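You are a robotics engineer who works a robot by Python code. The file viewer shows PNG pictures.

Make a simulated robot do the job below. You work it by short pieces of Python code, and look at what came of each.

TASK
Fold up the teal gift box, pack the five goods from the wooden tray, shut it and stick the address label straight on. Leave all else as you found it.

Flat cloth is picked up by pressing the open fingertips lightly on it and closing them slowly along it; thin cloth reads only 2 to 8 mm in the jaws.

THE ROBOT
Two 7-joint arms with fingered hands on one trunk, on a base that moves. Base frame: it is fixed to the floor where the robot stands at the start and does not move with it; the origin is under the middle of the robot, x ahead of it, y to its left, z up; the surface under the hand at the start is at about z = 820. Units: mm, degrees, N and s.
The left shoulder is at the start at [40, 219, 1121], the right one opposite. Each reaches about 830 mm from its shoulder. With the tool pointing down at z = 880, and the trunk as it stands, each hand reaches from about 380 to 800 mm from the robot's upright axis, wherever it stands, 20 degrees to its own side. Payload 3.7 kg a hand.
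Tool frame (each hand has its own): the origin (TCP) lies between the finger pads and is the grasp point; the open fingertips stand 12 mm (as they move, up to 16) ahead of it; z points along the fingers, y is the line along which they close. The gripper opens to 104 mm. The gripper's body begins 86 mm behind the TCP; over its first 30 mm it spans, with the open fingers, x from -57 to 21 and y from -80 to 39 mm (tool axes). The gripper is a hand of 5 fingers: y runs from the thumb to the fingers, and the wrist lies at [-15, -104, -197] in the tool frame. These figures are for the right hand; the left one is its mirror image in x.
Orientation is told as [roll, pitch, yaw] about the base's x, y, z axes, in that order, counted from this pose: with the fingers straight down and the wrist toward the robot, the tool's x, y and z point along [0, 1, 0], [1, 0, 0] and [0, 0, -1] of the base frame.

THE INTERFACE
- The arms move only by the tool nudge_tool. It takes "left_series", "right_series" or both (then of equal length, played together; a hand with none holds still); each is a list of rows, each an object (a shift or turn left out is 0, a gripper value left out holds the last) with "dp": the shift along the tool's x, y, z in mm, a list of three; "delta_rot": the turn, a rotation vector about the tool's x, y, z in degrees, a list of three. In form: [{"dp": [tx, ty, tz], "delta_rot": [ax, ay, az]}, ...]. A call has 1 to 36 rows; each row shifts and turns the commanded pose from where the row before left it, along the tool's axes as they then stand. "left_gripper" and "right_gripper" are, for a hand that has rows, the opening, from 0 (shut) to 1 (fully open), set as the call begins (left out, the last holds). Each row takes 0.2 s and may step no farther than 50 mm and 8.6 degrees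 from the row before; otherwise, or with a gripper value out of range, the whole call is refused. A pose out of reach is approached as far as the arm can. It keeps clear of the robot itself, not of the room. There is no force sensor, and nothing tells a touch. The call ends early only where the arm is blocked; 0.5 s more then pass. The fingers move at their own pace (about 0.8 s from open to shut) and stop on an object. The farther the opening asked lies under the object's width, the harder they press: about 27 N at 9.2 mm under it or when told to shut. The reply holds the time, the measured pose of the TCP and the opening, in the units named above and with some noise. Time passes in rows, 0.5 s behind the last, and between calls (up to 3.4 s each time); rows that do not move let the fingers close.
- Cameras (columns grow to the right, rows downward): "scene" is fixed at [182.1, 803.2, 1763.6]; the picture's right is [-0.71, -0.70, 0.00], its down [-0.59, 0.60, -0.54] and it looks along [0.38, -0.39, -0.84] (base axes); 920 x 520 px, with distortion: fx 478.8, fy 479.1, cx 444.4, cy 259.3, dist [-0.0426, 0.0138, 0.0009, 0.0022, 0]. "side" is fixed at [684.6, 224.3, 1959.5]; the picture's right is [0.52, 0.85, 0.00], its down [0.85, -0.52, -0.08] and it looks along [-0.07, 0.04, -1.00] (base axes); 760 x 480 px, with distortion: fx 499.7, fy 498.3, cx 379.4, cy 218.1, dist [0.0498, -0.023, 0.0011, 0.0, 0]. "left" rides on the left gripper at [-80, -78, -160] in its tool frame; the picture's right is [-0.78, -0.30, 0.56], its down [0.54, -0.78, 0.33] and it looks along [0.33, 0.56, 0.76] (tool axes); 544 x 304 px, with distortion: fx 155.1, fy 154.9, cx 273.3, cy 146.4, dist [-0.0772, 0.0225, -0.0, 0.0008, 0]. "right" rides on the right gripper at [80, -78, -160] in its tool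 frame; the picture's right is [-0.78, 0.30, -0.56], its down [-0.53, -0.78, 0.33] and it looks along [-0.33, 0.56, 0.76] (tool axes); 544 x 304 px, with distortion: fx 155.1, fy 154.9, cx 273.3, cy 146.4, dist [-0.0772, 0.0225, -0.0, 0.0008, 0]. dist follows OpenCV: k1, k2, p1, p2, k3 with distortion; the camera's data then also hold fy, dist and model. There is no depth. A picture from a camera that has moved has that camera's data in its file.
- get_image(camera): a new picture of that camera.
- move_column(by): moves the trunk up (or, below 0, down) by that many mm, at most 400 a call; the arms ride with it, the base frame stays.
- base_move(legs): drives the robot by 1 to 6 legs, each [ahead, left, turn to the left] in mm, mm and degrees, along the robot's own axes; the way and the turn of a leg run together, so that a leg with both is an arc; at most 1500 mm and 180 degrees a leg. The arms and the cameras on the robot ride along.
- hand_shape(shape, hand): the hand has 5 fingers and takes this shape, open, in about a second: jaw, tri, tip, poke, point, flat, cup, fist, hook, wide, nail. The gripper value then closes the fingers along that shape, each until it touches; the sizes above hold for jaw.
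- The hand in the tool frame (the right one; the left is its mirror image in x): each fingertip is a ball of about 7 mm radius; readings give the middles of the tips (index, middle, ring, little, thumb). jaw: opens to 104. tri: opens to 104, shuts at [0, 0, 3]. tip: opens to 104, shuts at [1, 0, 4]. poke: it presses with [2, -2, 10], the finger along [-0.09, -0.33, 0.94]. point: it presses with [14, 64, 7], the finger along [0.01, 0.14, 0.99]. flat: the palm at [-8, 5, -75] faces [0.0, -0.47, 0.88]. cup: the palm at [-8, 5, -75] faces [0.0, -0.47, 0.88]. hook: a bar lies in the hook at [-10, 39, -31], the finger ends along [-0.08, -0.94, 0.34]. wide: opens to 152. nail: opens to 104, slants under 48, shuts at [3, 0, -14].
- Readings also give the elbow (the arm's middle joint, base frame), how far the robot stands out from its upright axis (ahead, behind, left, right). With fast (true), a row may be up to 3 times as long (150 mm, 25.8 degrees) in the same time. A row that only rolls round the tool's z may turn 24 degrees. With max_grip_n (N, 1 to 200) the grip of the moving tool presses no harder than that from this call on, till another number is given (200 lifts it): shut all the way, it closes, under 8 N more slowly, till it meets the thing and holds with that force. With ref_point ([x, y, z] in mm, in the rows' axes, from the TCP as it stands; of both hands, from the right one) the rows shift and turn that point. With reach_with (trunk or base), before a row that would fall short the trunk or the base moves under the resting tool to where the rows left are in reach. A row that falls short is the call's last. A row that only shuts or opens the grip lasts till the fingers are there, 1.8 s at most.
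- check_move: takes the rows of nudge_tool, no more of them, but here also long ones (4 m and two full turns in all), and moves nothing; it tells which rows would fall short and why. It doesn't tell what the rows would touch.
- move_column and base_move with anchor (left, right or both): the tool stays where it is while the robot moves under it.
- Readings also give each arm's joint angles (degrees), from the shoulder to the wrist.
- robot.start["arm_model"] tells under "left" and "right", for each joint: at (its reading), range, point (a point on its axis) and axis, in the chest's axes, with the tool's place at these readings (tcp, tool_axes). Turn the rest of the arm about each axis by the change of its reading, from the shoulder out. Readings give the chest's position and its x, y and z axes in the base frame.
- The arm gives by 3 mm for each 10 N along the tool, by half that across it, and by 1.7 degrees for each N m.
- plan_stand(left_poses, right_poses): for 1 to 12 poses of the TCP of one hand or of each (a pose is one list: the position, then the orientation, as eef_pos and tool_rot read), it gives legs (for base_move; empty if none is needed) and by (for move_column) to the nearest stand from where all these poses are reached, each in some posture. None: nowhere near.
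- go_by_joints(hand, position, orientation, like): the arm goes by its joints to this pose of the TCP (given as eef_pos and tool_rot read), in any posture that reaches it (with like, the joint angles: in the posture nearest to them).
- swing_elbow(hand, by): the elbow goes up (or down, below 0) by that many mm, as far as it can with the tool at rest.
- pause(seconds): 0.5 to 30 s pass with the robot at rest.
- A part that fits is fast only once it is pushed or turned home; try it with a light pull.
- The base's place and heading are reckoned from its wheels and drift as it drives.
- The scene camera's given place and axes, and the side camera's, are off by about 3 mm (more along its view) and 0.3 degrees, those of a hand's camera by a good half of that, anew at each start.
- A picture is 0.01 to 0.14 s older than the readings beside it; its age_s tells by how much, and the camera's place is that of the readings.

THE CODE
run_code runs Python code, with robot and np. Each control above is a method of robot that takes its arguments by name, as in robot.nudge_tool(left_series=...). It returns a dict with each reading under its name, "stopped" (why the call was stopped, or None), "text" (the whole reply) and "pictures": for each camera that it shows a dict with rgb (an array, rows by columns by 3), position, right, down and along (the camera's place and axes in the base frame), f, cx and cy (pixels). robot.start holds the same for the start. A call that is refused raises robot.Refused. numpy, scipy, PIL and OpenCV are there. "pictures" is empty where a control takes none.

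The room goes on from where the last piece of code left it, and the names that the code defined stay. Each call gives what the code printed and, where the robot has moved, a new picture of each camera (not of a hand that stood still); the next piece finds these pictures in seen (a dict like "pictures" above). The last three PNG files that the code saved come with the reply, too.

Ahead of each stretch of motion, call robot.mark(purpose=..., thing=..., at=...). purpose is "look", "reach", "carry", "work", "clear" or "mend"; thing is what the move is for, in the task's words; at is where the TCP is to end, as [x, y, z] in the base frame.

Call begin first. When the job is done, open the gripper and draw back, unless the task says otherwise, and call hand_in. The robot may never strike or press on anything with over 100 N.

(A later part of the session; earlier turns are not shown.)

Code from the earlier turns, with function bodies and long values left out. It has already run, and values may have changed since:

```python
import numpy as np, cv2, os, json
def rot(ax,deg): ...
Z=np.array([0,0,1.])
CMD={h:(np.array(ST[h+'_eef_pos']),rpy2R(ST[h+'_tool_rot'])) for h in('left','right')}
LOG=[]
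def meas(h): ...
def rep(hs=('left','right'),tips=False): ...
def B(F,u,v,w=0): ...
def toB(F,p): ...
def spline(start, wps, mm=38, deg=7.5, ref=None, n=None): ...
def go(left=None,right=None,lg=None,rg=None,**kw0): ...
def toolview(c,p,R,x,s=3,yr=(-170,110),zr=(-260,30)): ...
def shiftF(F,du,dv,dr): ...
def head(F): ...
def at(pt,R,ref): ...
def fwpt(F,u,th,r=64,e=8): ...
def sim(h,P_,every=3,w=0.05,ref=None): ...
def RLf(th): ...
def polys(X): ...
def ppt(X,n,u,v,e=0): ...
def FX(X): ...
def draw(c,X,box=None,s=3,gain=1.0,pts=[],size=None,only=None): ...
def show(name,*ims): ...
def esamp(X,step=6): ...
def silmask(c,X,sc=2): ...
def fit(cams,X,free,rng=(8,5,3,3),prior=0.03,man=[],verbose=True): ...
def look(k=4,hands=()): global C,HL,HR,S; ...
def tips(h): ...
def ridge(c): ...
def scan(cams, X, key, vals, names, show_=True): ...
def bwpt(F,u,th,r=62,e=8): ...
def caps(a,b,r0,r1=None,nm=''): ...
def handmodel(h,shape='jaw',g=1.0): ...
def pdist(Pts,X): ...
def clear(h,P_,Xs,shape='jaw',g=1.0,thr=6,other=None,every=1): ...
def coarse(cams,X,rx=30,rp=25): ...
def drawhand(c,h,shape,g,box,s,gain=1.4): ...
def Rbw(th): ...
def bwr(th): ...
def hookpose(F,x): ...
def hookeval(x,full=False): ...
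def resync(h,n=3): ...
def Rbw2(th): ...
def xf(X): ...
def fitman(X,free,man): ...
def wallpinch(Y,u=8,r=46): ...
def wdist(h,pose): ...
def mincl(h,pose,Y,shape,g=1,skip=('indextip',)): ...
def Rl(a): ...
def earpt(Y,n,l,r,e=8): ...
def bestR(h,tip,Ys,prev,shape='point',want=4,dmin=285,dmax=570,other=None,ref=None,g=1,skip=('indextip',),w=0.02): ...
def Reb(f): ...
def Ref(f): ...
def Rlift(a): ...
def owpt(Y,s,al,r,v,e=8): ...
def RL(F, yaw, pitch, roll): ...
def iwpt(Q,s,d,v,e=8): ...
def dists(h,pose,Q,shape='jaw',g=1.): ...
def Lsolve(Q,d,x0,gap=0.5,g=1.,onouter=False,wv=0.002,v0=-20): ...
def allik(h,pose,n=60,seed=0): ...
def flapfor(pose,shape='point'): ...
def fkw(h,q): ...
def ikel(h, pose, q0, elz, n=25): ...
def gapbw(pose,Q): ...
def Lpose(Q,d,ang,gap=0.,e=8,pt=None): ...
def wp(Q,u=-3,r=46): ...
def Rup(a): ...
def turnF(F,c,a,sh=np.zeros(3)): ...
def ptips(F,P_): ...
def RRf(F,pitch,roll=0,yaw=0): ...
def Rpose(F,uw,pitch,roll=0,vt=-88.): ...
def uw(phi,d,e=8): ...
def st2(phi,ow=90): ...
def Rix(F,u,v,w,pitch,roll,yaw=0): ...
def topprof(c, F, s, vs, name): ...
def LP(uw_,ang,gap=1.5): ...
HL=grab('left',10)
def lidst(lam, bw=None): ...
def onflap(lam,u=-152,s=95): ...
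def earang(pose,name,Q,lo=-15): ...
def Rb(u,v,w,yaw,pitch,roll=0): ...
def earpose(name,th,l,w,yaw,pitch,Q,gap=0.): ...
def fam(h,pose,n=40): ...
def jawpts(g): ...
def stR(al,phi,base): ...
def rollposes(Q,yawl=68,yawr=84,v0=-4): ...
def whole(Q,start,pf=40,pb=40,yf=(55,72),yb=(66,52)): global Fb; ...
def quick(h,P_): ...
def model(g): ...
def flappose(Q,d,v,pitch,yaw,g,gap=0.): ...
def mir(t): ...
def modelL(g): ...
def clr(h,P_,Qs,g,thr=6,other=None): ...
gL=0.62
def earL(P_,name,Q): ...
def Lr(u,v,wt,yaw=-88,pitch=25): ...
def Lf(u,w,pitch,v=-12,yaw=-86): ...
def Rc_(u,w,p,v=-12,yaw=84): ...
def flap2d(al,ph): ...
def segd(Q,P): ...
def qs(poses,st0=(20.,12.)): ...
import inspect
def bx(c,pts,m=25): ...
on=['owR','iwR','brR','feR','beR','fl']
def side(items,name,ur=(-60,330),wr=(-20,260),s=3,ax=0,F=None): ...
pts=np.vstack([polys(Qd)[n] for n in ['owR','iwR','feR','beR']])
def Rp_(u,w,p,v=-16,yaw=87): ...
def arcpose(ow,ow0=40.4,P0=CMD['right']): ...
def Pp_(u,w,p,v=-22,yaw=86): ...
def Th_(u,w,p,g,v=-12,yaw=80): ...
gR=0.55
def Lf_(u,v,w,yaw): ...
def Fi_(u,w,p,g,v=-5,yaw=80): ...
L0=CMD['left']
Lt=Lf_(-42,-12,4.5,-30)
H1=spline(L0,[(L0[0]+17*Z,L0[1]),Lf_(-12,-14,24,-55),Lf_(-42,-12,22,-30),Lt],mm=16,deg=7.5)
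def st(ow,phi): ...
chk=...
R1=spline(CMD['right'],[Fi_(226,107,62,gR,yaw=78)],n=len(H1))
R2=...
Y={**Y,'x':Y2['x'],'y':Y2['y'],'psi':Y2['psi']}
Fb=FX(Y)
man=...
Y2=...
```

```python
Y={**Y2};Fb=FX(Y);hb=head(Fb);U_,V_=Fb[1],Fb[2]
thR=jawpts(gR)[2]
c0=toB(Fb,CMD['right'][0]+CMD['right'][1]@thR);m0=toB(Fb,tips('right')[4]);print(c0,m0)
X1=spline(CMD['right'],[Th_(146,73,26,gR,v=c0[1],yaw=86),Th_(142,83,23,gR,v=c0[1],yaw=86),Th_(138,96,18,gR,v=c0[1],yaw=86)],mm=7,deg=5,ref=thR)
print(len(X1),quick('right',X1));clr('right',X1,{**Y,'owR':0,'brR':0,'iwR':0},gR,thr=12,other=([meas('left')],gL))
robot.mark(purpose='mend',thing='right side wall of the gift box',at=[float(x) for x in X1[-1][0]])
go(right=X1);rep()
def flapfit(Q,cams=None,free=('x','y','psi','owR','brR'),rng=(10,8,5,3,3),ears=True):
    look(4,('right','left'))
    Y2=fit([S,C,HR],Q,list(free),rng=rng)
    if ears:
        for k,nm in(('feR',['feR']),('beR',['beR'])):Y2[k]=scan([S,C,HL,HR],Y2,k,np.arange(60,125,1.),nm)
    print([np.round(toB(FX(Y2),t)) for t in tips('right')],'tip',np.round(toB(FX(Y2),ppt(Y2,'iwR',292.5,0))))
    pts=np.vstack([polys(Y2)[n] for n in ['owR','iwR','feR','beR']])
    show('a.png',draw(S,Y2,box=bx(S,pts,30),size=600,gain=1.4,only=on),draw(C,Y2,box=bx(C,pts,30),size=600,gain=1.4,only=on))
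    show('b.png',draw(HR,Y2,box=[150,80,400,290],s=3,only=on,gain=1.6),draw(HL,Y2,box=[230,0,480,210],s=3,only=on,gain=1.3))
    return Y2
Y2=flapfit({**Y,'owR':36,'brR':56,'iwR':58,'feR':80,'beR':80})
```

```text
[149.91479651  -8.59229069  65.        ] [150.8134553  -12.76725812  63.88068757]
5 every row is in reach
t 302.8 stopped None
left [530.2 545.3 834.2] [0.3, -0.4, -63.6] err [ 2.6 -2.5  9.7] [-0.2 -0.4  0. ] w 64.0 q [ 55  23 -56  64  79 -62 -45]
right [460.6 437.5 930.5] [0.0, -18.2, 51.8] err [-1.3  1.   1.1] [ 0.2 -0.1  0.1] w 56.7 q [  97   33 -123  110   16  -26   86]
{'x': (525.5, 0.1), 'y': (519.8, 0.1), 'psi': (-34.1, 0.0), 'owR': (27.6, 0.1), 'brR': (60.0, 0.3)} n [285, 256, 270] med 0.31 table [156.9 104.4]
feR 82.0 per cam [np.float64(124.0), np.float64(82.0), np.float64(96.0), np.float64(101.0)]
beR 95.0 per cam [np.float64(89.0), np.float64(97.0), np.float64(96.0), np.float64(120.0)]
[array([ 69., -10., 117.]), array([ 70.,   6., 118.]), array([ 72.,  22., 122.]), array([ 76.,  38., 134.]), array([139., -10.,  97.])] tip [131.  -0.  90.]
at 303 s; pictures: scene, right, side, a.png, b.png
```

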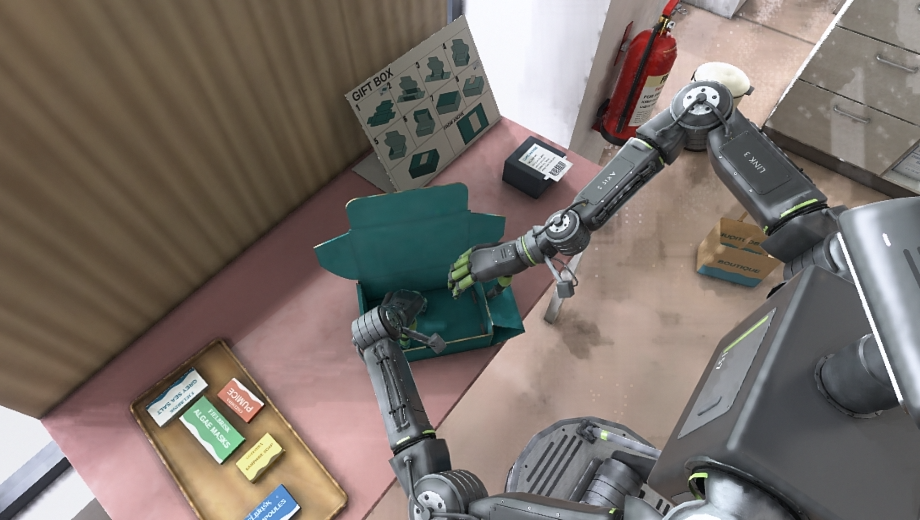

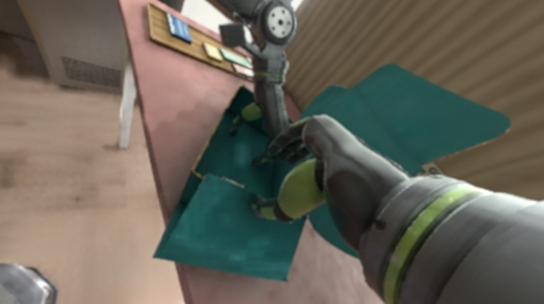

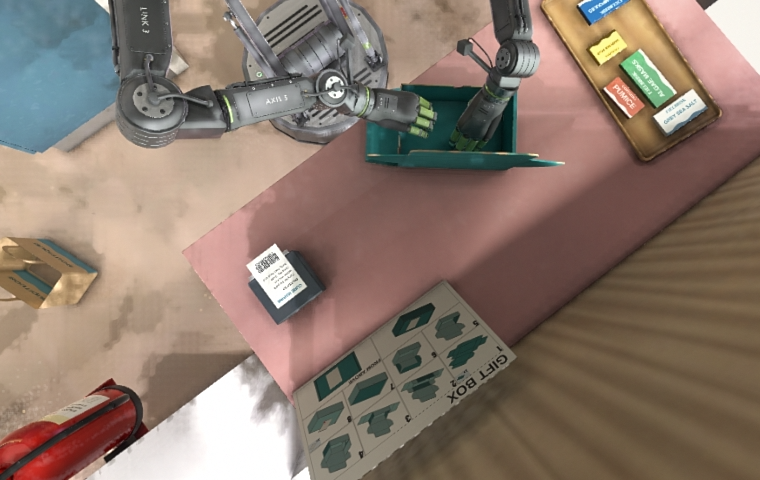

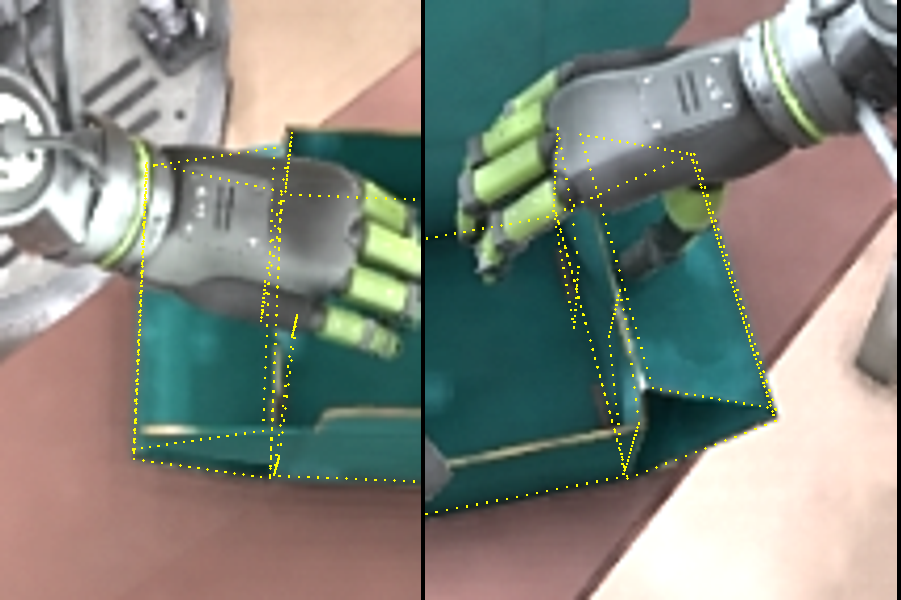

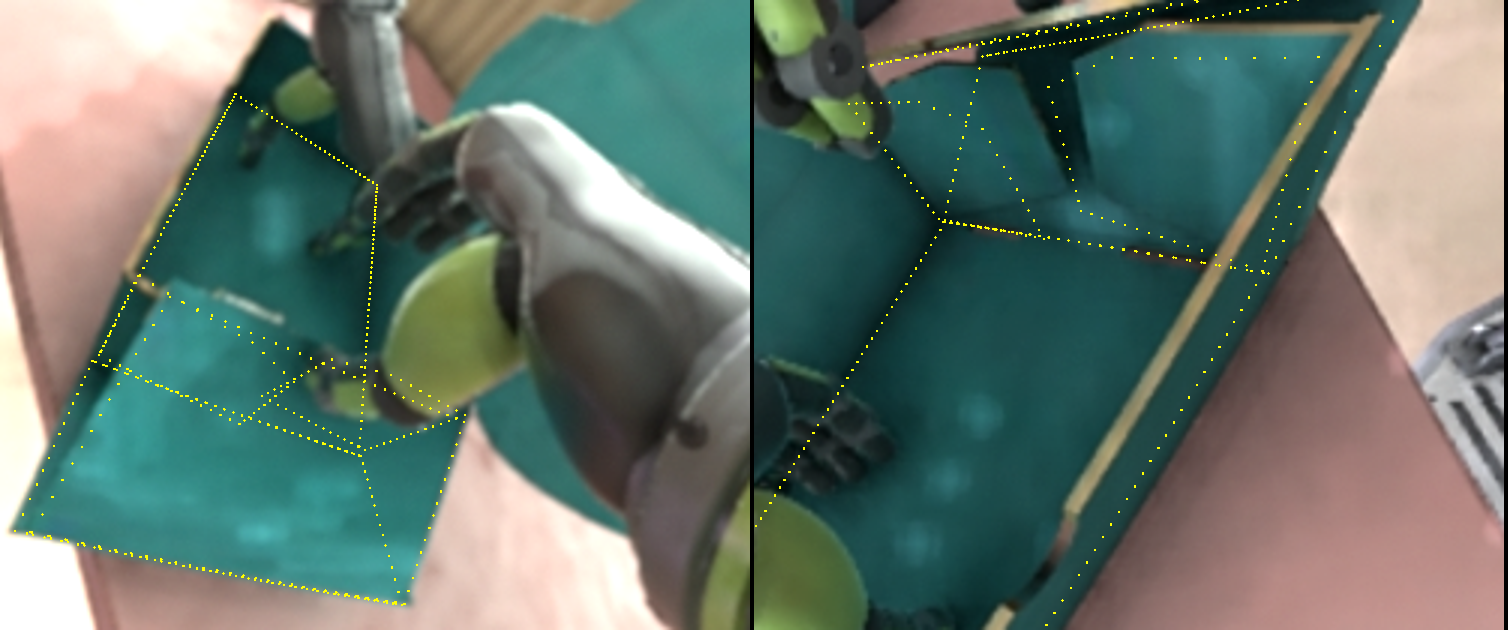

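```python
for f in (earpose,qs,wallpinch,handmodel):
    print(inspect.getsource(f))
def ispath(v): return isinstance(v,list) and len(v)>1 and isinstance(v[0],tuple) and len(v[0])==2 and getattr(v[0][1],'shape',None)==(3,3)
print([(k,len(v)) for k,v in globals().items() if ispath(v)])
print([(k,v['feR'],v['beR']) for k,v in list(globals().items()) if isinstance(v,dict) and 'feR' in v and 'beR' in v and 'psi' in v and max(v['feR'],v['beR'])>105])
for L_ in LOG:
    if 225<L_['t']<272: print(L_['t'],L_['right_eef_pos'],L_['right_tool_rot'],L_['right_width'],L_['right_shape'],L_['left_eef_pos'])
```

```text
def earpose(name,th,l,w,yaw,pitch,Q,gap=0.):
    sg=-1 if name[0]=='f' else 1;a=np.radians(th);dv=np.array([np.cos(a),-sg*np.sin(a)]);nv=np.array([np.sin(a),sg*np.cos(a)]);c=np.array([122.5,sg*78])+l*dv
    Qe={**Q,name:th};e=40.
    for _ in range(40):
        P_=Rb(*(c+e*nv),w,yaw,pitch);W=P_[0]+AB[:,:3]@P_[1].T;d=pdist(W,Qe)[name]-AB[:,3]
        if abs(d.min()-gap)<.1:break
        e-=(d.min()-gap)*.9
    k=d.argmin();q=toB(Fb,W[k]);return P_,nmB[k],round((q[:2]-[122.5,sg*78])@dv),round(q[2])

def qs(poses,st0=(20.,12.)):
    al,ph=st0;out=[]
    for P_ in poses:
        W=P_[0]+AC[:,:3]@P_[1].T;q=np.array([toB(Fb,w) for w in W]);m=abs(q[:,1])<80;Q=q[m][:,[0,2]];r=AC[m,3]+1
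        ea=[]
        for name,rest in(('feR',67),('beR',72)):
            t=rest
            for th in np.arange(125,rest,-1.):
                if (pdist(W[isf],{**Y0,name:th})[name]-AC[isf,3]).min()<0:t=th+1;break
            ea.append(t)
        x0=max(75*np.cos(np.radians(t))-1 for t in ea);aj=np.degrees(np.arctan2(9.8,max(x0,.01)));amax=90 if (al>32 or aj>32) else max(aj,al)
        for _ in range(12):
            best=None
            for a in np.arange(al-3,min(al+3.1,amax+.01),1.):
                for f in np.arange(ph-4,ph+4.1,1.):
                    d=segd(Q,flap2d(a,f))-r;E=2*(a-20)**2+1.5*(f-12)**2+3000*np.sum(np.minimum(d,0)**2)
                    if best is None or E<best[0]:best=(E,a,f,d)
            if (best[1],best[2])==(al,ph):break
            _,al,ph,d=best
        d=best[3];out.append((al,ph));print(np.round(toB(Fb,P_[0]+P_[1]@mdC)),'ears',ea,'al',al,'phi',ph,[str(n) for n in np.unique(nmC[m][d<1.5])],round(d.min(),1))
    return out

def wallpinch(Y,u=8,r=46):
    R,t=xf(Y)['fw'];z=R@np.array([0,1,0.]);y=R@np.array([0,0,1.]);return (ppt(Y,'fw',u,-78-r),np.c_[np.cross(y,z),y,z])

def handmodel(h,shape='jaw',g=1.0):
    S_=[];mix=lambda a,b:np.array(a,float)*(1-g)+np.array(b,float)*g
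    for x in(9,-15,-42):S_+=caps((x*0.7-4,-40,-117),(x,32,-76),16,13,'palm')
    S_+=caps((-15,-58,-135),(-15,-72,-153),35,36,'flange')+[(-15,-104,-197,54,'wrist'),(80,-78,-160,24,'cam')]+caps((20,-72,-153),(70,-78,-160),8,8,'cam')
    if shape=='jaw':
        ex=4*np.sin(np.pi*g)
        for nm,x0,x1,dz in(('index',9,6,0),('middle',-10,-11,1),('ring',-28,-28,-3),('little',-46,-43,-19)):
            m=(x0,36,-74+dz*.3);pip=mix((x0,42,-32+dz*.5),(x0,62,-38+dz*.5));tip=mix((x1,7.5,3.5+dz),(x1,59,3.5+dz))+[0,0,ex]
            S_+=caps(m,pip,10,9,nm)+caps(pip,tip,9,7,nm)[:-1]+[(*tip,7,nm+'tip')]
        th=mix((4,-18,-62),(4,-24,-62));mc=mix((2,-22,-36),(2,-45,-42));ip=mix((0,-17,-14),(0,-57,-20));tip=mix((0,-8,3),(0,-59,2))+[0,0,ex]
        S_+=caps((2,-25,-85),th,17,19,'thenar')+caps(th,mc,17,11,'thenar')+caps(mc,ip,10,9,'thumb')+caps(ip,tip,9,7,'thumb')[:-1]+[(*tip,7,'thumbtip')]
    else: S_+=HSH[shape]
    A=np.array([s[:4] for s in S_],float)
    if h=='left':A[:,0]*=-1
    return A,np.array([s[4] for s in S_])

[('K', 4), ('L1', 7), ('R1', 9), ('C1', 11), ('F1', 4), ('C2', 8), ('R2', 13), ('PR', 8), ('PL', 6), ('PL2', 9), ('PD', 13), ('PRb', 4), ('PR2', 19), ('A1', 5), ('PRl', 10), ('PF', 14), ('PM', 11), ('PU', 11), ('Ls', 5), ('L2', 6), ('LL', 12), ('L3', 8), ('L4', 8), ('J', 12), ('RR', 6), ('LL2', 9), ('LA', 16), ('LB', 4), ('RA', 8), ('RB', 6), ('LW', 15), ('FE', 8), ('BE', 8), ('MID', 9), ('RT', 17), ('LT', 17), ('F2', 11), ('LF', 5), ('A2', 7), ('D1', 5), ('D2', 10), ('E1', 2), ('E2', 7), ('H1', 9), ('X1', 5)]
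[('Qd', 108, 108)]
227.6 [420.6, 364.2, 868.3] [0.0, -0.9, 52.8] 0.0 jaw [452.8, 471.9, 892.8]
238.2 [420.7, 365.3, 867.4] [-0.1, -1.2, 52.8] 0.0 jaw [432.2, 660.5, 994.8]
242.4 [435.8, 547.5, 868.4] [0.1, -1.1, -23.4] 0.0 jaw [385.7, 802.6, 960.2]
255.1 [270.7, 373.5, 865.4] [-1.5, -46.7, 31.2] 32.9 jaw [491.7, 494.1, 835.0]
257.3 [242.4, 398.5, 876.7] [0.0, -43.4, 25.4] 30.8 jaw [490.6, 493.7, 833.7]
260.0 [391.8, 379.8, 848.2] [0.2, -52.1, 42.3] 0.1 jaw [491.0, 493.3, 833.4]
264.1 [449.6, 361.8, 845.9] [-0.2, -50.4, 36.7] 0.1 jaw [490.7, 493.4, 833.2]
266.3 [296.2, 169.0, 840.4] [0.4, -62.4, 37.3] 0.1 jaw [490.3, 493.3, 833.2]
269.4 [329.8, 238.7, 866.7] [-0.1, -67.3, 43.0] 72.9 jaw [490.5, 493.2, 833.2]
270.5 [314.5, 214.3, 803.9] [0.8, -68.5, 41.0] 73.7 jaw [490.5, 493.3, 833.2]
at 303 s; pictures: none, as the robot has not moved
```

```python
Y={**Y,'x':Y2['x'],'y':Y2['y'],'psi':Y2['psi'],'owR':24,'brR':31,'iwR':31,'feR':74,'beR':74};Fb=FX(Y);hb=head(Fb);U_,V_=Fb[1],Fb[2]
gE=0.3;thE=jawpts(gE)[2]
def Te_(u,v,w,p,roll=0,yaw=86): return at(B(Fb,u,v,w),rot(U_,roll)@RRf(Fb,p,0,yaw),thE)
def earT(name,th,l=48,w=61):
    sg=-1 if name[0]=='f' else 1;a=np.radians(th);dv=np.array([np.cos(a),-sg*np.sin(a)]);nv=np.array([np.sin(a),sg*np.cos(a)])
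    c=np.array([122.5,sg*82.5])+l*dv+8*nv
    p=np.interp(th,[70,100,130,160],[14,28,40,42]);r=0 if sg<0 else np.interp(th,[70,110,160],[4,12,27])
    return Te_(c[0],c[1],w,p,r,yaw=86 if sg<0 else np.interp(th,[70,160],[86,80]))
for name in('feR','beR'):
    for th in(72,90,110,130,145,160):
        P_=earT(name,th,48 if name=='feR' else 52);print(name,th,np.round(toB(Fb,P_[0]+P_[1]@thE)),end=' | ');clr('right',[P_],{**Y,name:th,**({'feR':88} if name=='beR' else {})},gE,thr=14,other=([meas('left')],gL))
G1=spline(CMD['right'],[Te_(144,-14,116,16),Te_(148,-22,127,14),Te_(152,-31,98,13),Te_(151,-34,68,14)],mm=16,deg=6,ref=thE)
FEp=[earT('feR',t) for t in(76,90,104,118,132,145,154,158)]
print(quick('right',G1+FEp));clr('right',G1[2:],Y,gE,thr=12,other=([meas('left')],gL))
```

```text
feR 72 [145. -39.  61.] | r 0 thumbtip-feR -0
feR 90 [130. -34.  61.] | r 0 thumbtip-feR -0
feR 110 [114. -35.  61.] | r 0 thumbtip-feR -0; flange-iwR 5
feR 130 [ 98. -41.  61.] | r 0 thumbtip-feR -0; flange-iwR -11
feR 145 [ 88. -48.  61.] | r 0 thumbtip-feR 0; flange-iwR -13
feR 160 [ 80. -59.  61.] | r 0 thenar-fw 11; thumbtip-feR 0; flange-iwR -13
beR 72 [146.  36.  61.] | r 0 littletip-bw 4; little-lid -3; thumbtip-beR 0; littletip-sfR -1
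beR 90 [130.  31.  61.] | r 0 little-lid 5; thumbtip-beR -0; littletip-sfR 12
beR 110 [112.  31.  61.] | r 0 little-lid 10; thumbtip-beR -0; flange-iwR 3
beR 130 [95. 38. 61.] | r 0 littletip-lid 11; thumbtip-beR -1; flange-iwR -15
beR 145 [84. 46. 61.] | r 0 littletip-lid 7; thumbtip-beR -1; flange-iwR -19
beR 160 [76. 57. 61.] | r 0 littletip-lid 1; thumbtip-beR -1; flange-iwR -23
every row is in reach
r 3 thumbtip-feR 7
r 4 thumbtip-feR 6
at 303 s; pictures: scene, side
```

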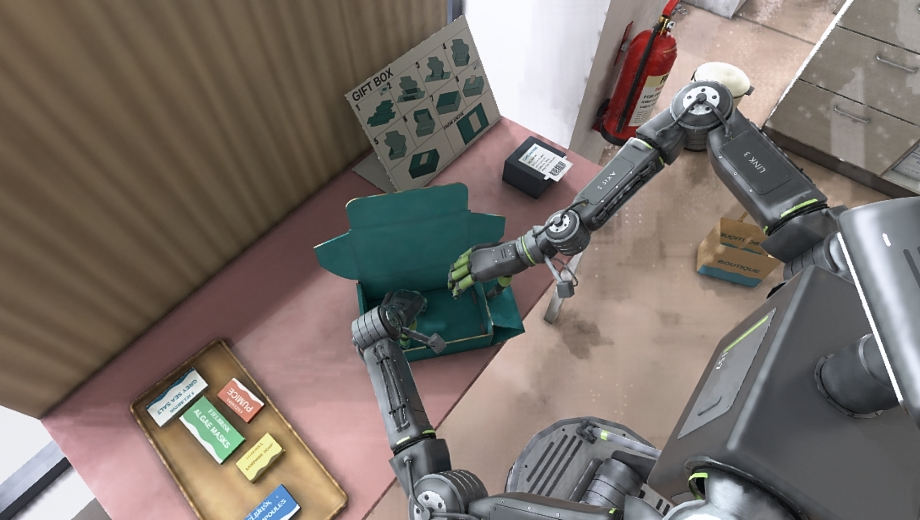

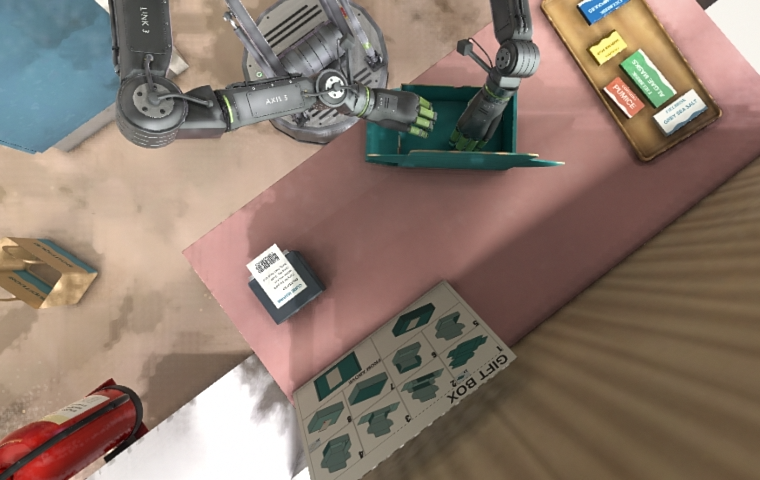

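```python
def mind(h,P_,Q,g,skip=(),other=None):
    A,nm=(modelL if h=='left' else model)(g);W=P_[0]+A[:,:3]@P_[1].T;D=pdist(W,Q)
    if other:
        A2,_=(model if h=='left' else modelL)(other[1]);P2=other[0];W2=P2[0]+A2[:,:3]@P2[1].T;D['HAND']=(np.linalg.norm(W[:,None]-W2,axis=2)-A2[:,3]).min(1)
    best=(99,'')
    for n,d in D.items():
        d=d-A[:,3]
        for part,pan in skip:
            if pan==n or pan=='*':d=np.where(np.char.startswith(nm,part),99,d)
        k=d.argmin()
        if d[k]<best[0]:best=(round(d[k]),nm[k]+'-'+n)
    return best
def earP(name,th,l,w,p,r,yaw,g):
    sg=-1 if name[0]=='f' else 1;a=np.radians(th);dv=np.array([np.cos(a),-sg*np.sin(a)]);nv=np.array([np.sin(a),sg*np.cos(a)])
    c=np.array([122.5,sg*82.5])+l*dv+8*nv
    return at(B(Fb,c[0],c[1],w),rot(U_,r)@RRf(Fb,p,0,yaw),jawpts(g)[2])
import itertools
for g in(.3,.42,.55):
  for name,l in(('feR',48),('beR',55)):
    for th in(76,115,140,157):
        res=[]
        for p,r,yaw in itertools.product((10,18,24,30),(0,) if name=='feR' else(10,20,30),(80,90,100)):
            res.append((mind('right',earP(name,th,l,62,p,r,yaw,g),{**Y,'feR':88,name:th},g,skip=[('thumb',name)],other=(meas('left'),gL)),p,r,yaw))
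        res.sort(key=lambda x:-x[0][0]);print(g,name,th,[(a[0],str(a[1]),p,r,y) for a,p,r,y in res[:3]])
```

```text
0.3 feR 76 [(19, 'thenar-feR', 18, 0, 80), (19, 'thenar-feR', 18, 0, 90), (19, 'thenar-feR', 18, 0, 100)]
0.3 feR 115 [(20, 'flange-iwR', 24, 0, 100), (19, 'thenar-feR', 18, 0, 100), (19, 'ringtip-feR', 24, 0, 90)]
0.3 feR 140 [(14, 'index-fw', 10, 0, 100), (14, 'middletip-feR', 18, 0, 100), (14, 'middletip-feR', 24, 0, 100)]
0.3 feR 157 [(12, 'indextip-feR', 10, 0, 90), (12, 'middletip-feR', 18, 0, 90), (12, 'thenar-feR', 24, 0, 90)]
0.3 beR 76 [(19, 'thenar-beR', 18, 20, 100), (18, 'thenar-beR', 18, 30, 90), (18, 'thenar-beR', 18, 30, 100)]
0.3 beR 115 [(20, 'indextip-beR', 10, 20, 100), (19, 'thenar-feR', 10, 30, 100), (19, 'littletip-lid', 18, 20, 90)]
0.3 beR 140 [(15, 'littletip-lid', 24, 20, 100), (13, 'littletip-lid', 18, 20, 100), (12, 'flange-iwR', 24, 30, 80)]
0.3 beR 157 [(3, 'index-HAND', 18, 30, 90), (3, 'littletip-lid', 30, 20, 100), (2, 'littletip-lid', 24, 20, 100)]
0.42 feR 76 [(20, 'thenar-feR', 24, 0, 80), (20, 'thenar-feR', 24, 0, 90), (20, 'thenar-feR', 24, 0, 100)]
0.42 feR 115 [(20, 'thenar-feR', 24, 0, 100), (19, 'thenar-feR', 24, 0, 90), (18, 'thenar-feR', 18, 0, 100)]
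0.42 feR 140 [(18, 'index-fw', 30, 0, 100), (16, 'thenar-feR', 30, 0, 90), (15, 'thenar-feR', 18, 0, 90)]
0.42 feR 157 [(13, 'index-fw', 18, 0, 90), (13, 'thenar-feR', 24, 0, 90), (12, 'thenar-feR', 18, 0, 80)]
0.42 beR 76 [(20, 'palm-sfR', 24, 10, 100), (20, 'thenar-beR', 24, 20, 90), (20, 'thenar-beR', 24, 20, 100)]
0.42 beR 115 [(23, 'cam-iwR', 24, 20, 100), (21, 'thenar-beR', 18, 20, 100), (20, 'littletip-lid', 18, 20, 90)]
0.42 beR 140 [(11, 'index-HAND', 24, 30, 80), (10, 'index-HAND', 24, 20, 100), (10, 'cam-iwR', 30, 20, 100)]
0.42 beR 157 [(6, 'index-HAND', 30, 20, 100), (5, 'littletip-lid', 30, 30, 80), (2, 'index-HAND', 24, 20, 100)]
0.55 feR 76 [(20, 'flange-iwR', 30, 0, 80), (19, 'thenar-feR', 24, 0, 80), (19, 'thenar-feR', 24, 0, 90)]
0.55 feR 115 [(19, 'thenar-feR', 24, 0, 100), (18, 'thenar-feR', 24, 0, 90), (17, 'thenar-feR', 18, 0, 100)]
0.55 feR 140 [(18, 'thenar-feR', 30, 0, 100), (16, 'thenar-feR', 24, 0, 90), (16, 'thenar-feR', 30, 0, 90)]
0.55 feR 157 [(13, 'little-HAND', 24, 0, 90), (13, 'thenar-feR', 30, 0, 90), (12, 'thenar-feR', 24, 0, 80)]
0.55 beR 76 [(19, 'thenar-beR', 24, 10, 100), (19, 'thenar-beR', 24, 20, 90), (19, 'thenar-beR', 24, 20, 100)]
0.55 beR 115 [(20, 'cam-iwR', 30, 20, 100), (18, 'middle-HAND', 24, 10, 100), (18, 'cam-iwR', 24, 20, 90)]
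0.55 beR 140 [(7, 'little-lid', 30, 20, 80), (6, 'index-HAND', 30, 30, 80), (4, 'little-lid', 24, 20, 80)]
0.55 beR 157 [(7, 'wrist-iwR', 30, 30, 80), (3, 'littletip-lid', 24, 30, 80), (3, 'littletip-lid', 30, 20, 90)]
at 303 s; pictures: none, as the robot has not moved
```

```python
def Tt_(u,v,w,p,g,roll=0,yaw=88): return at(B(Fb,u,v,w),rot(U_,roll)@RRf(Fb,p,0,yaw),jawpts(g)[2])
ep=lambda t:earP('feR',t,48,61,np.interp(t,[75,110],[19,24]),0,88,gR)
G1=spline(CMD['right'],[Tt_(143,-14,116,17,gR),Tt_(149,-24,126,16,gR),Tt_(153,-33,96,16,gR),Tt_(151,-35,68,18,gR),ep(80),ep(100),ep(120),ep(140),ep(153)],mm=17,deg=6,ref=thR)
G2=spline(G1[-1],[ep(135),ep(112),ep(88),Tt_(150,-22,62,18,gR)],mm=20,deg=6,ref=thR)
print(len(G1),len(G2),quick('right',G1+G2))
ds=[mind('right',P_,{**Y,'feR':0},gR,other=(meas('left'),gL)) for P_ in G1[2:]+G2];print(min(ds),[d[0] for d in ds])
assert min(ds)[0]>=8
robot.mark(purpose='mend',thing='front right ear of the gift box',at=[float(x) for x in G2[-1][0]])
go(right=G1+[G1[-1]]+G2);rep()
Y2=flapfit({**Y,'feR':85})
```

```text
11 4 every row is in reach
(14, 'ring-HAND') [42, 37, 34, 33, 28, 26, 26, 18, 14, 19, 26, 27, 24]
t 306.6 stopped None
left [529.9 545.3 833.8] [0.2, -0.7, -63.5] err [ 2.3 -2.5  9.3] [-0.5 -0.5  0.1] w 62.4 q [ 54  23 -56  64  79 -61 -46]
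right [441.8 435.4 896.4] [0.1, -18.3, 54.0] err [-1.3  0.3  1. ] [ 0.3 -0.1  0.1] w 56.7 q [  90   34 -121  110    8  -26   87]
{'x': (524.5, 0.1), 'y': (520.6, 0.1), 'psi': (-33.9, 0.0), 'owR': (24.8, 0.1), 'brR': (762.8, 0.2)} n [242, 205, 185] med 0.47 table [156.  105.4]
feR 79.0 per cam [np.float64(123.0), np.float64(80.0), np.float64(94.0), np.float64(79.0)]
beR 77.0 per cam [np.float64(78.0), np.float64(75.0), np.float64(75.0), np.float64(85.0)]
[array([ 81., -24.,  83.]), array([82., -8., 84.]), array([84.,  7., 88.]), array([ 86.,  23., 100.]), array([150., -23.,  63.])] tip [189.  -0. 120.]
at 307 s; pictures: scene, right, side, a.png, b.png
```

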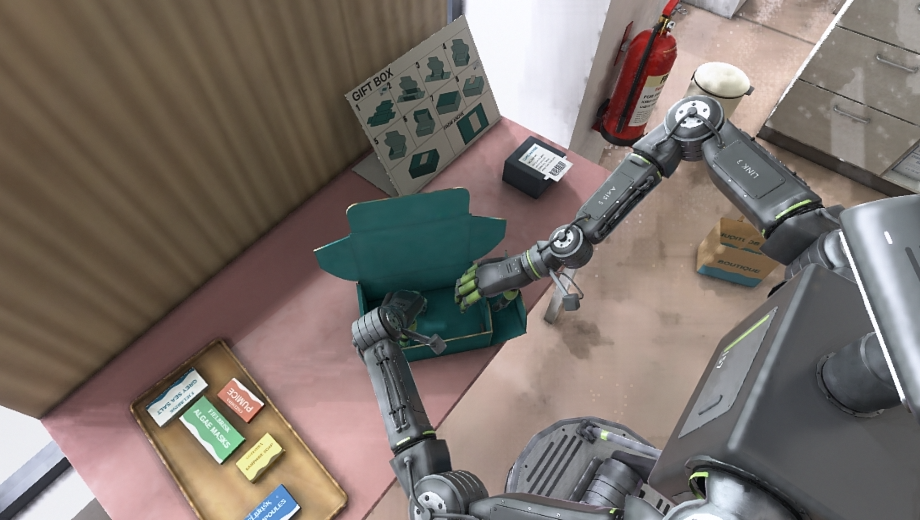

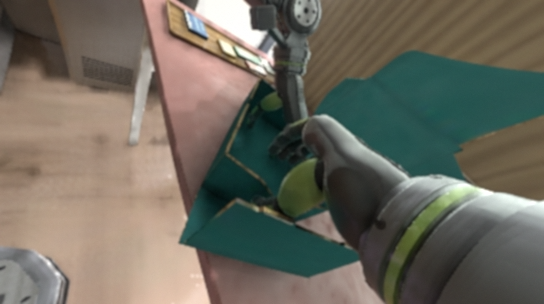

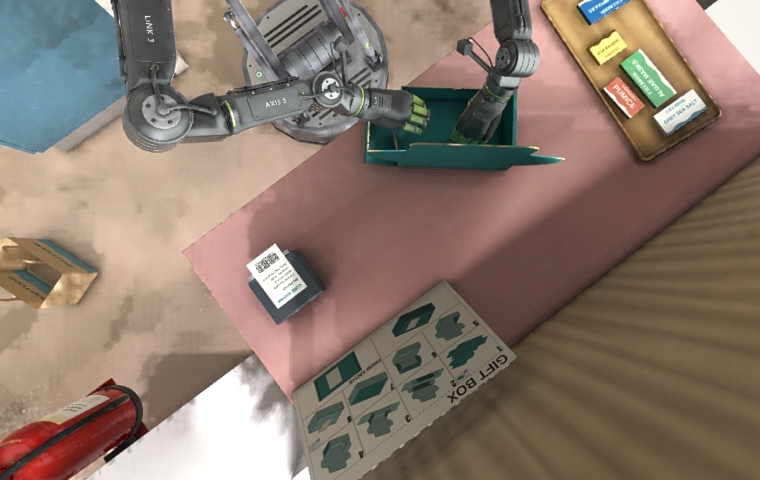

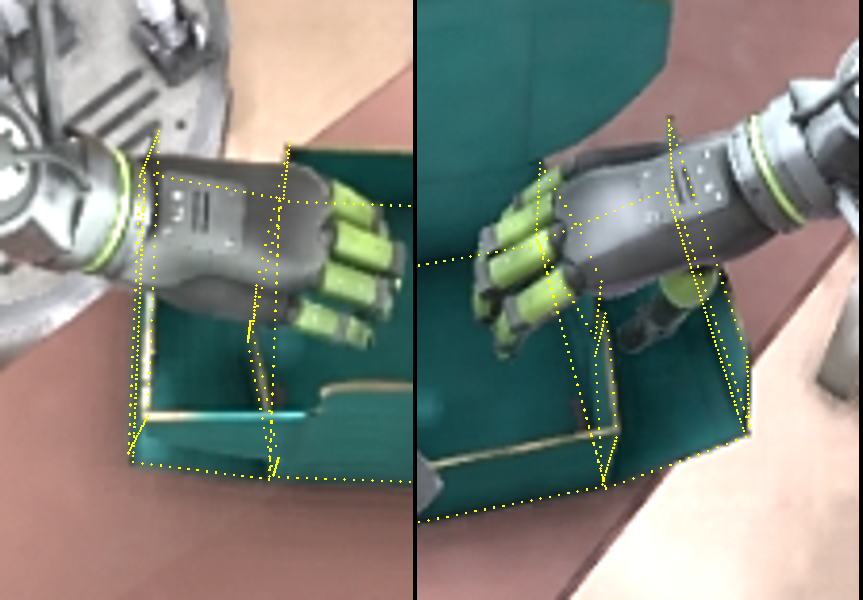

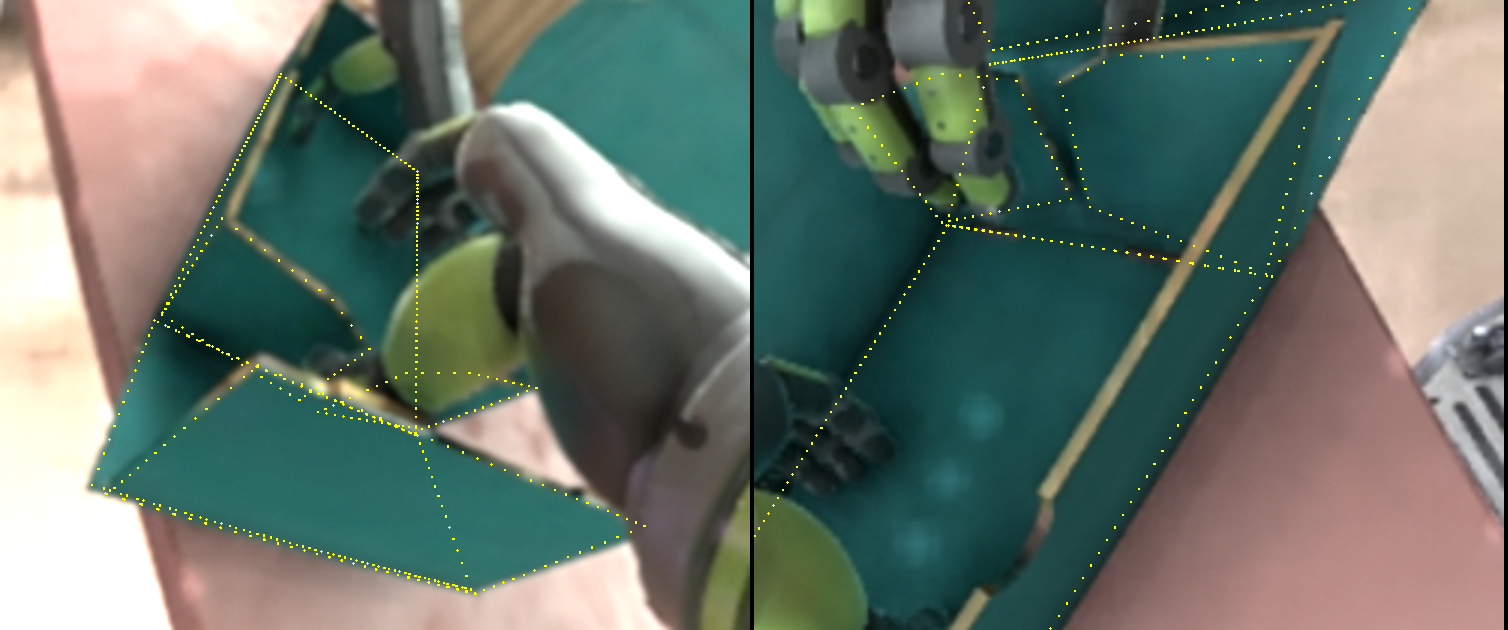

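```python
Y2={**Y2,'brR':36.9,'iwR':36.9}
Y3=fit([S,C,HR],{**Y2,'lid':3},['x','y','psi','owR','brR','fw','bw','lid','tf','sfL','sfR'],rng=(10,8,5,3,3))
show('a.png',draw(S,Y3,size=500,gain=1.3),draw(C,Y3,size=500,gain=1.3))
show('b.png',draw(HR,Y3,box=[0,0,544,304],s=2.5,gain=1.3))
```

```text
{'x': (525.4, 0.1), 'y': (520.3, 0.1), 'psi': (-34.2, 0.0), 'owR': (25.4, 0.1), 'brR': (36.0, 0.2), 'fw': (89.4, 0.2), 'bw': (87.4, 0.2), 'lid': (-1.2, 0.3), 'tf': (2.0, 0.4), 'sfL': (-0.5, 0.4), 'sfR': (1.1, 0.5)} n [249, 229, 222] med 0.32 table [156.9 105. ]
at 307 s; pictures: a.png, b.png
```

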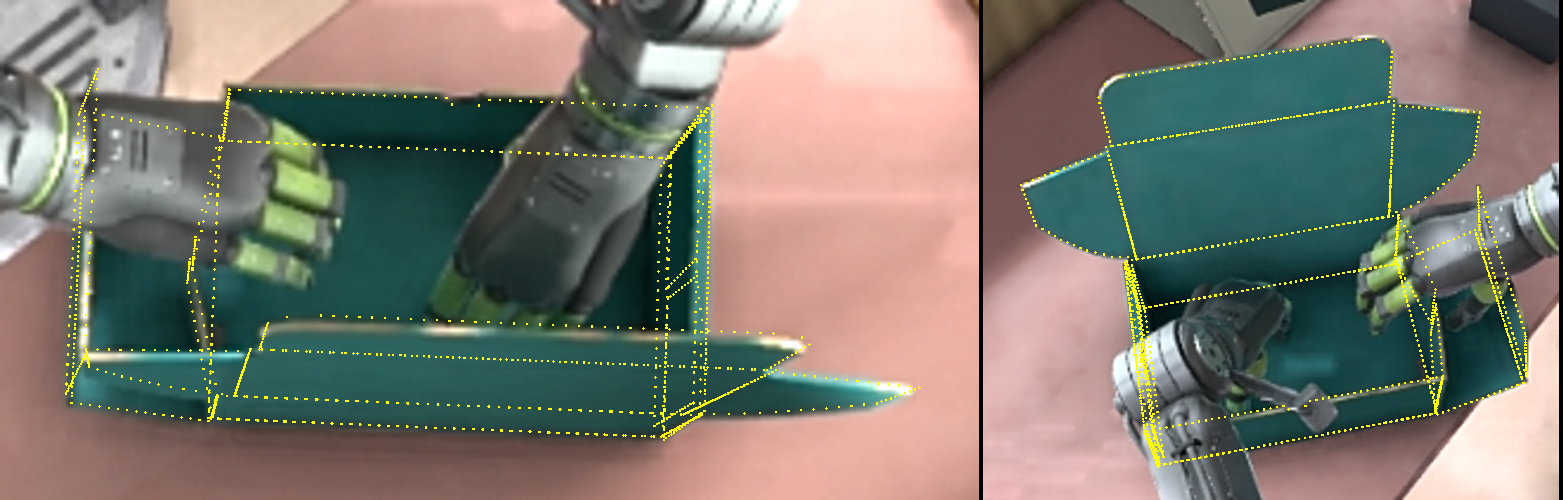

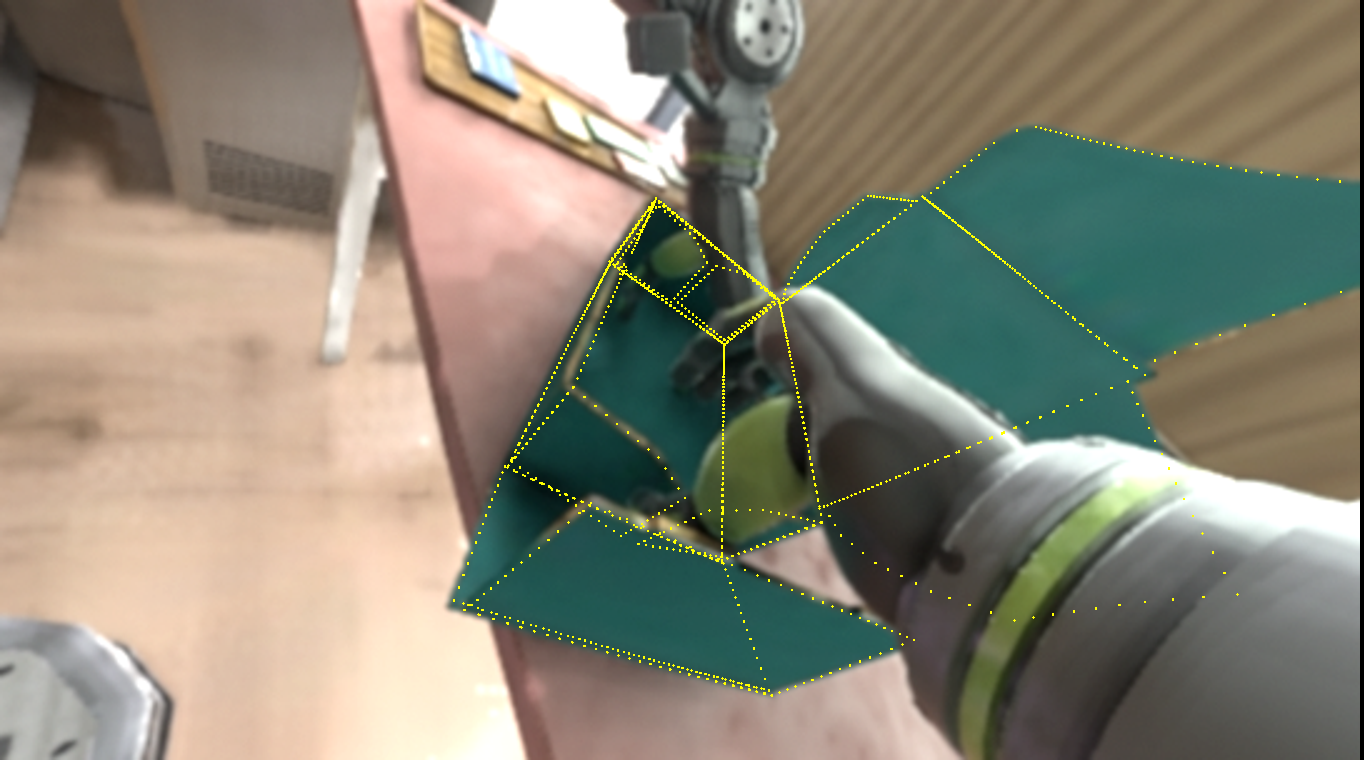

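```python
look(8,('left','right'))
ptsL=np.vstack([polys(Y3)[n] for n in ['owL','iwL']])
oL=['owL','iwL','brL','fw','bw']
show('a.png',draw(S,Y3,box=bx(S,ptsL,12),size=700,gain=1.8,only=[]),draw(S,Y3,box=bx(S,ptsL,12),size=700,gain=1.8,only=oL),draw(C,Y3,box=bx(C,ptsL,12),size=700,gain=1.5,only=oL))
show('b.png',draw(HL,Y3,box=[0,0,544,304],s=2.5,gain=1.6,only=oL))
```

```text
at 307 s; pictures: a.png, b.png
```

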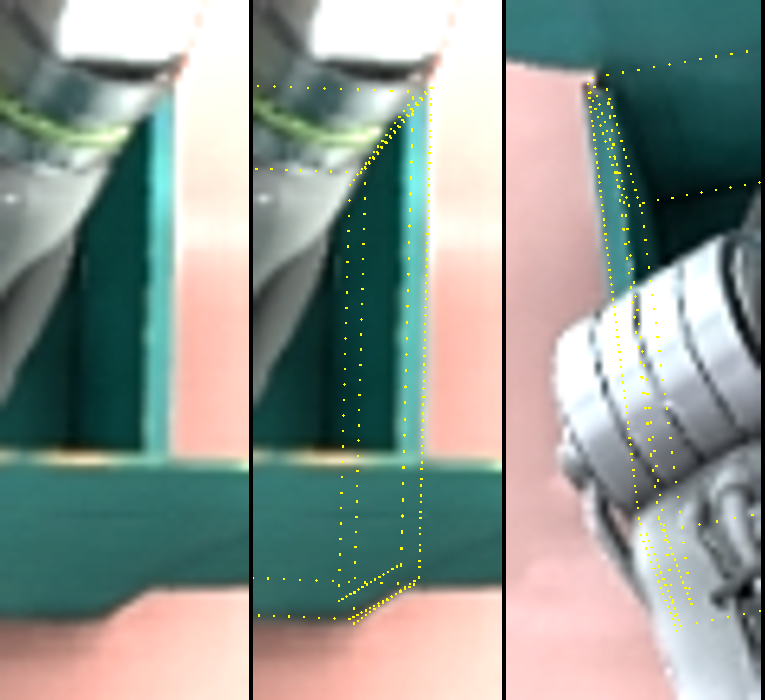

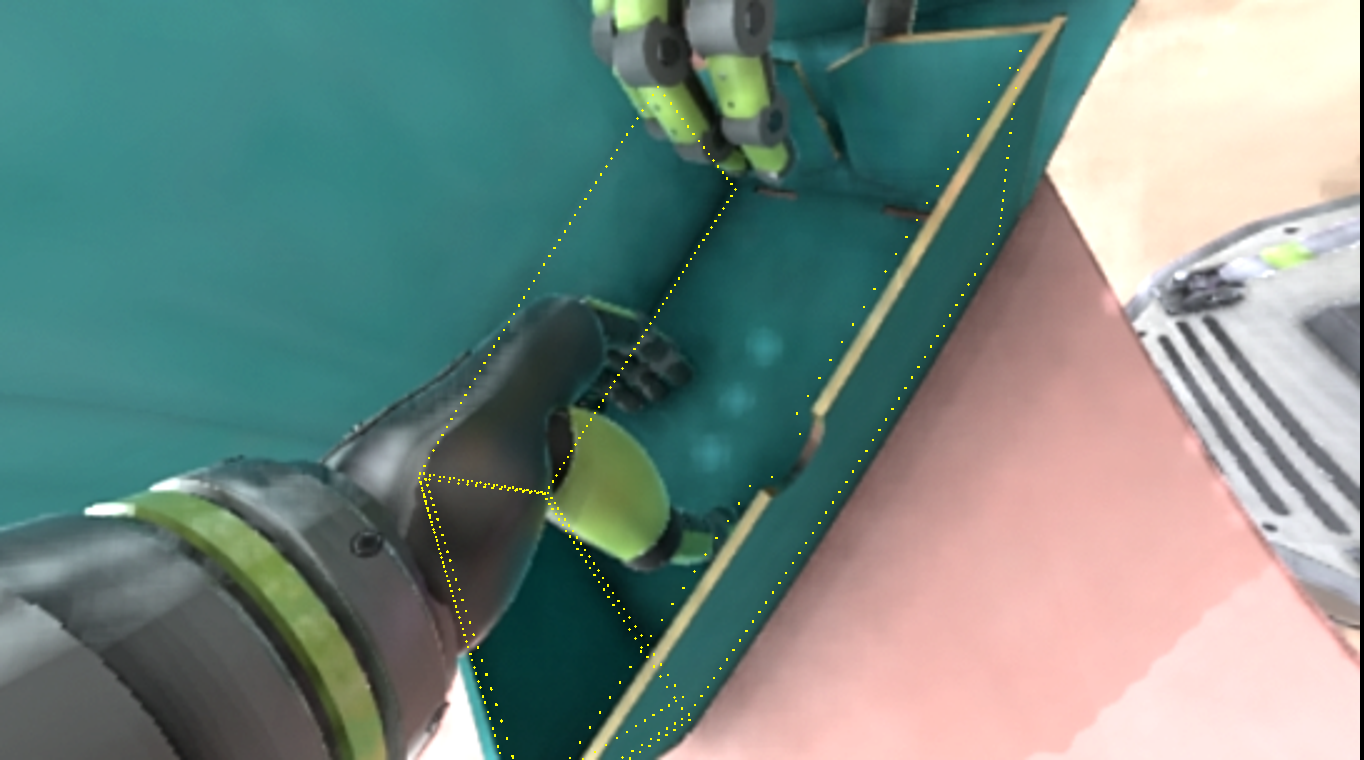

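```python
Y={**Y3,'feR':80,'beR':76};Fb=FX(Y);hb=head(Fb);U_,V_=Fb[1],Fb[2]
for th in(76,100,125,145,155,162):
    res=[]
    for g,p,r,yaw,l in itertools.product((.3,),(10,16,22),(15,22,29,36),(90,100,110),(48,58)):
        res.append((mind('right',earP('beR',th,l,61,p,r,yaw,g),{**Y,'beR':th},g,skip=[('thumb','beR')],other=(meas('left'),gL)),p,r,yaw,l))
    res.sort(key=lambda x:-x[0][0]);print(th,[(a[0],str(a[1]),*x) for a,*x in res[:4]])
```

```text
76 [(17, 'thenar-iwR', 10, 15, 100, 58), (17, 'thenar-iwR', 10, 15, 110, 58), (17, 'thenar-iwR', 10, 22, 100, 58), (17, 'thenar-iwR', 10, 22, 110, 58)]
100 [(20, 'thenar-beR', 16, 15, 110, 58), (20, 'thenar-beR', 16, 29, 100, 48), (20, 'thenar-beR', 16, 36, 110, 48), (19, 'thenar-beR', 10, 15, 100, 58)]
125 [(19, 'indextip-beR', 16, 22, 100, 58), (19, 'indextip-beR', 22, 22, 100, 58), (19, 'indextip-beR', 22, 29, 110, 58), (19, 'indextip-beR', 22, 36, 110, 58)]
145 [(11, 'index-HAND', 22, 22, 100, 58), (11, 'middletip-beR', 22, 29, 110, 48), (10, 'cam-iwR', 16, 29, 100, 48), (10, 'middle-HAND', 16, 29, 110, 48)]
155 [(9, 'cam-iwR', 22, 36, 110, 48), (8, 'wrist-sfR', 22, 29, 110, 48), (6, 'middle-HAND', 16, 29, 110, 48), (5, 'littletip-lid', 22, 29, 100, 48)]
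162 [(7, 'cam-iwR', 22, 36, 110, 48), (5, 'middle-HAND', 16, 29, 110, 48), (3, 'wrist-sfR', 22, 29, 110, 48), (2, 'wrist-sfR', 22, 29, 110, 58)]
at 307 s; pictures: none, as the robot has not moved
```

```python
eb=lambda t:earP('beR',t,np.interp(t,[76,153],[57,50]),61,np.interp(t,[76,153],[11,21]),np.interp(t,[76,153],[16,29]),np.interp(t,[76,153],[98,105]),gE)
G3=spline(CMD['right'],[Tt_(155,5,63,12,gE,9,93),Tt_(152,26,62,11,gE,15,97),eb(80),eb(100),eb(120),eb(138),eb(153)],mm=17,deg=6,ref=thE)
G4=spline(G3[-1],[eb(135),eb(112),eb(90),Tt_(150,18,64,11,gE,13,96)],mm=20,deg=6,ref=thE)
print(len(G3),len(G4),quick('right',G3+G4))
ds=[mind('right',P_,{**Y,'beR':0},gE,skip=[('thumb','feR'),('th','beR')],other=(meas('left'),gL)) for P_ in G3+G4];print([(d[0],str(d[1])) for d in ds])
assert min(ds)[0]>=6
robot.mark(purpose='mend',thing='back right ear of the gift box',at=[float(x) for x in G4[-1][0]])
go(right=G3+[G3[-1]]+G4,rg=gE);rep()
Y2=flapfit({**Y,'beR':82},free=('x','y','psi','owR','brR','fw','bw','lid'),rng=(6,5,3,3))
```

```text
8 4 every row is in reach
[(8, 'thenar-iwR'), (5, 'thenar-iwR'), (7, 'thenar-iwR'), (19, 'thenar-iwR'), (24, 'littletip-lid'), (24, 'littletip-lid'), (18, 'middle-HAND'), (11, 'littletip-lid'), (20, 'middle-HAND'), (24, 'littletip-lid'), (23, 'littletip-lid'), (11, 'thenar-iwR')]
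Traceback (most recent call last):
  File "code164", line 6, in <module>
    assert min(ds)[0]>=6
           ^^^^^^^^^^^^^
AssertionError
at 307 s; pictures: scene, side
```

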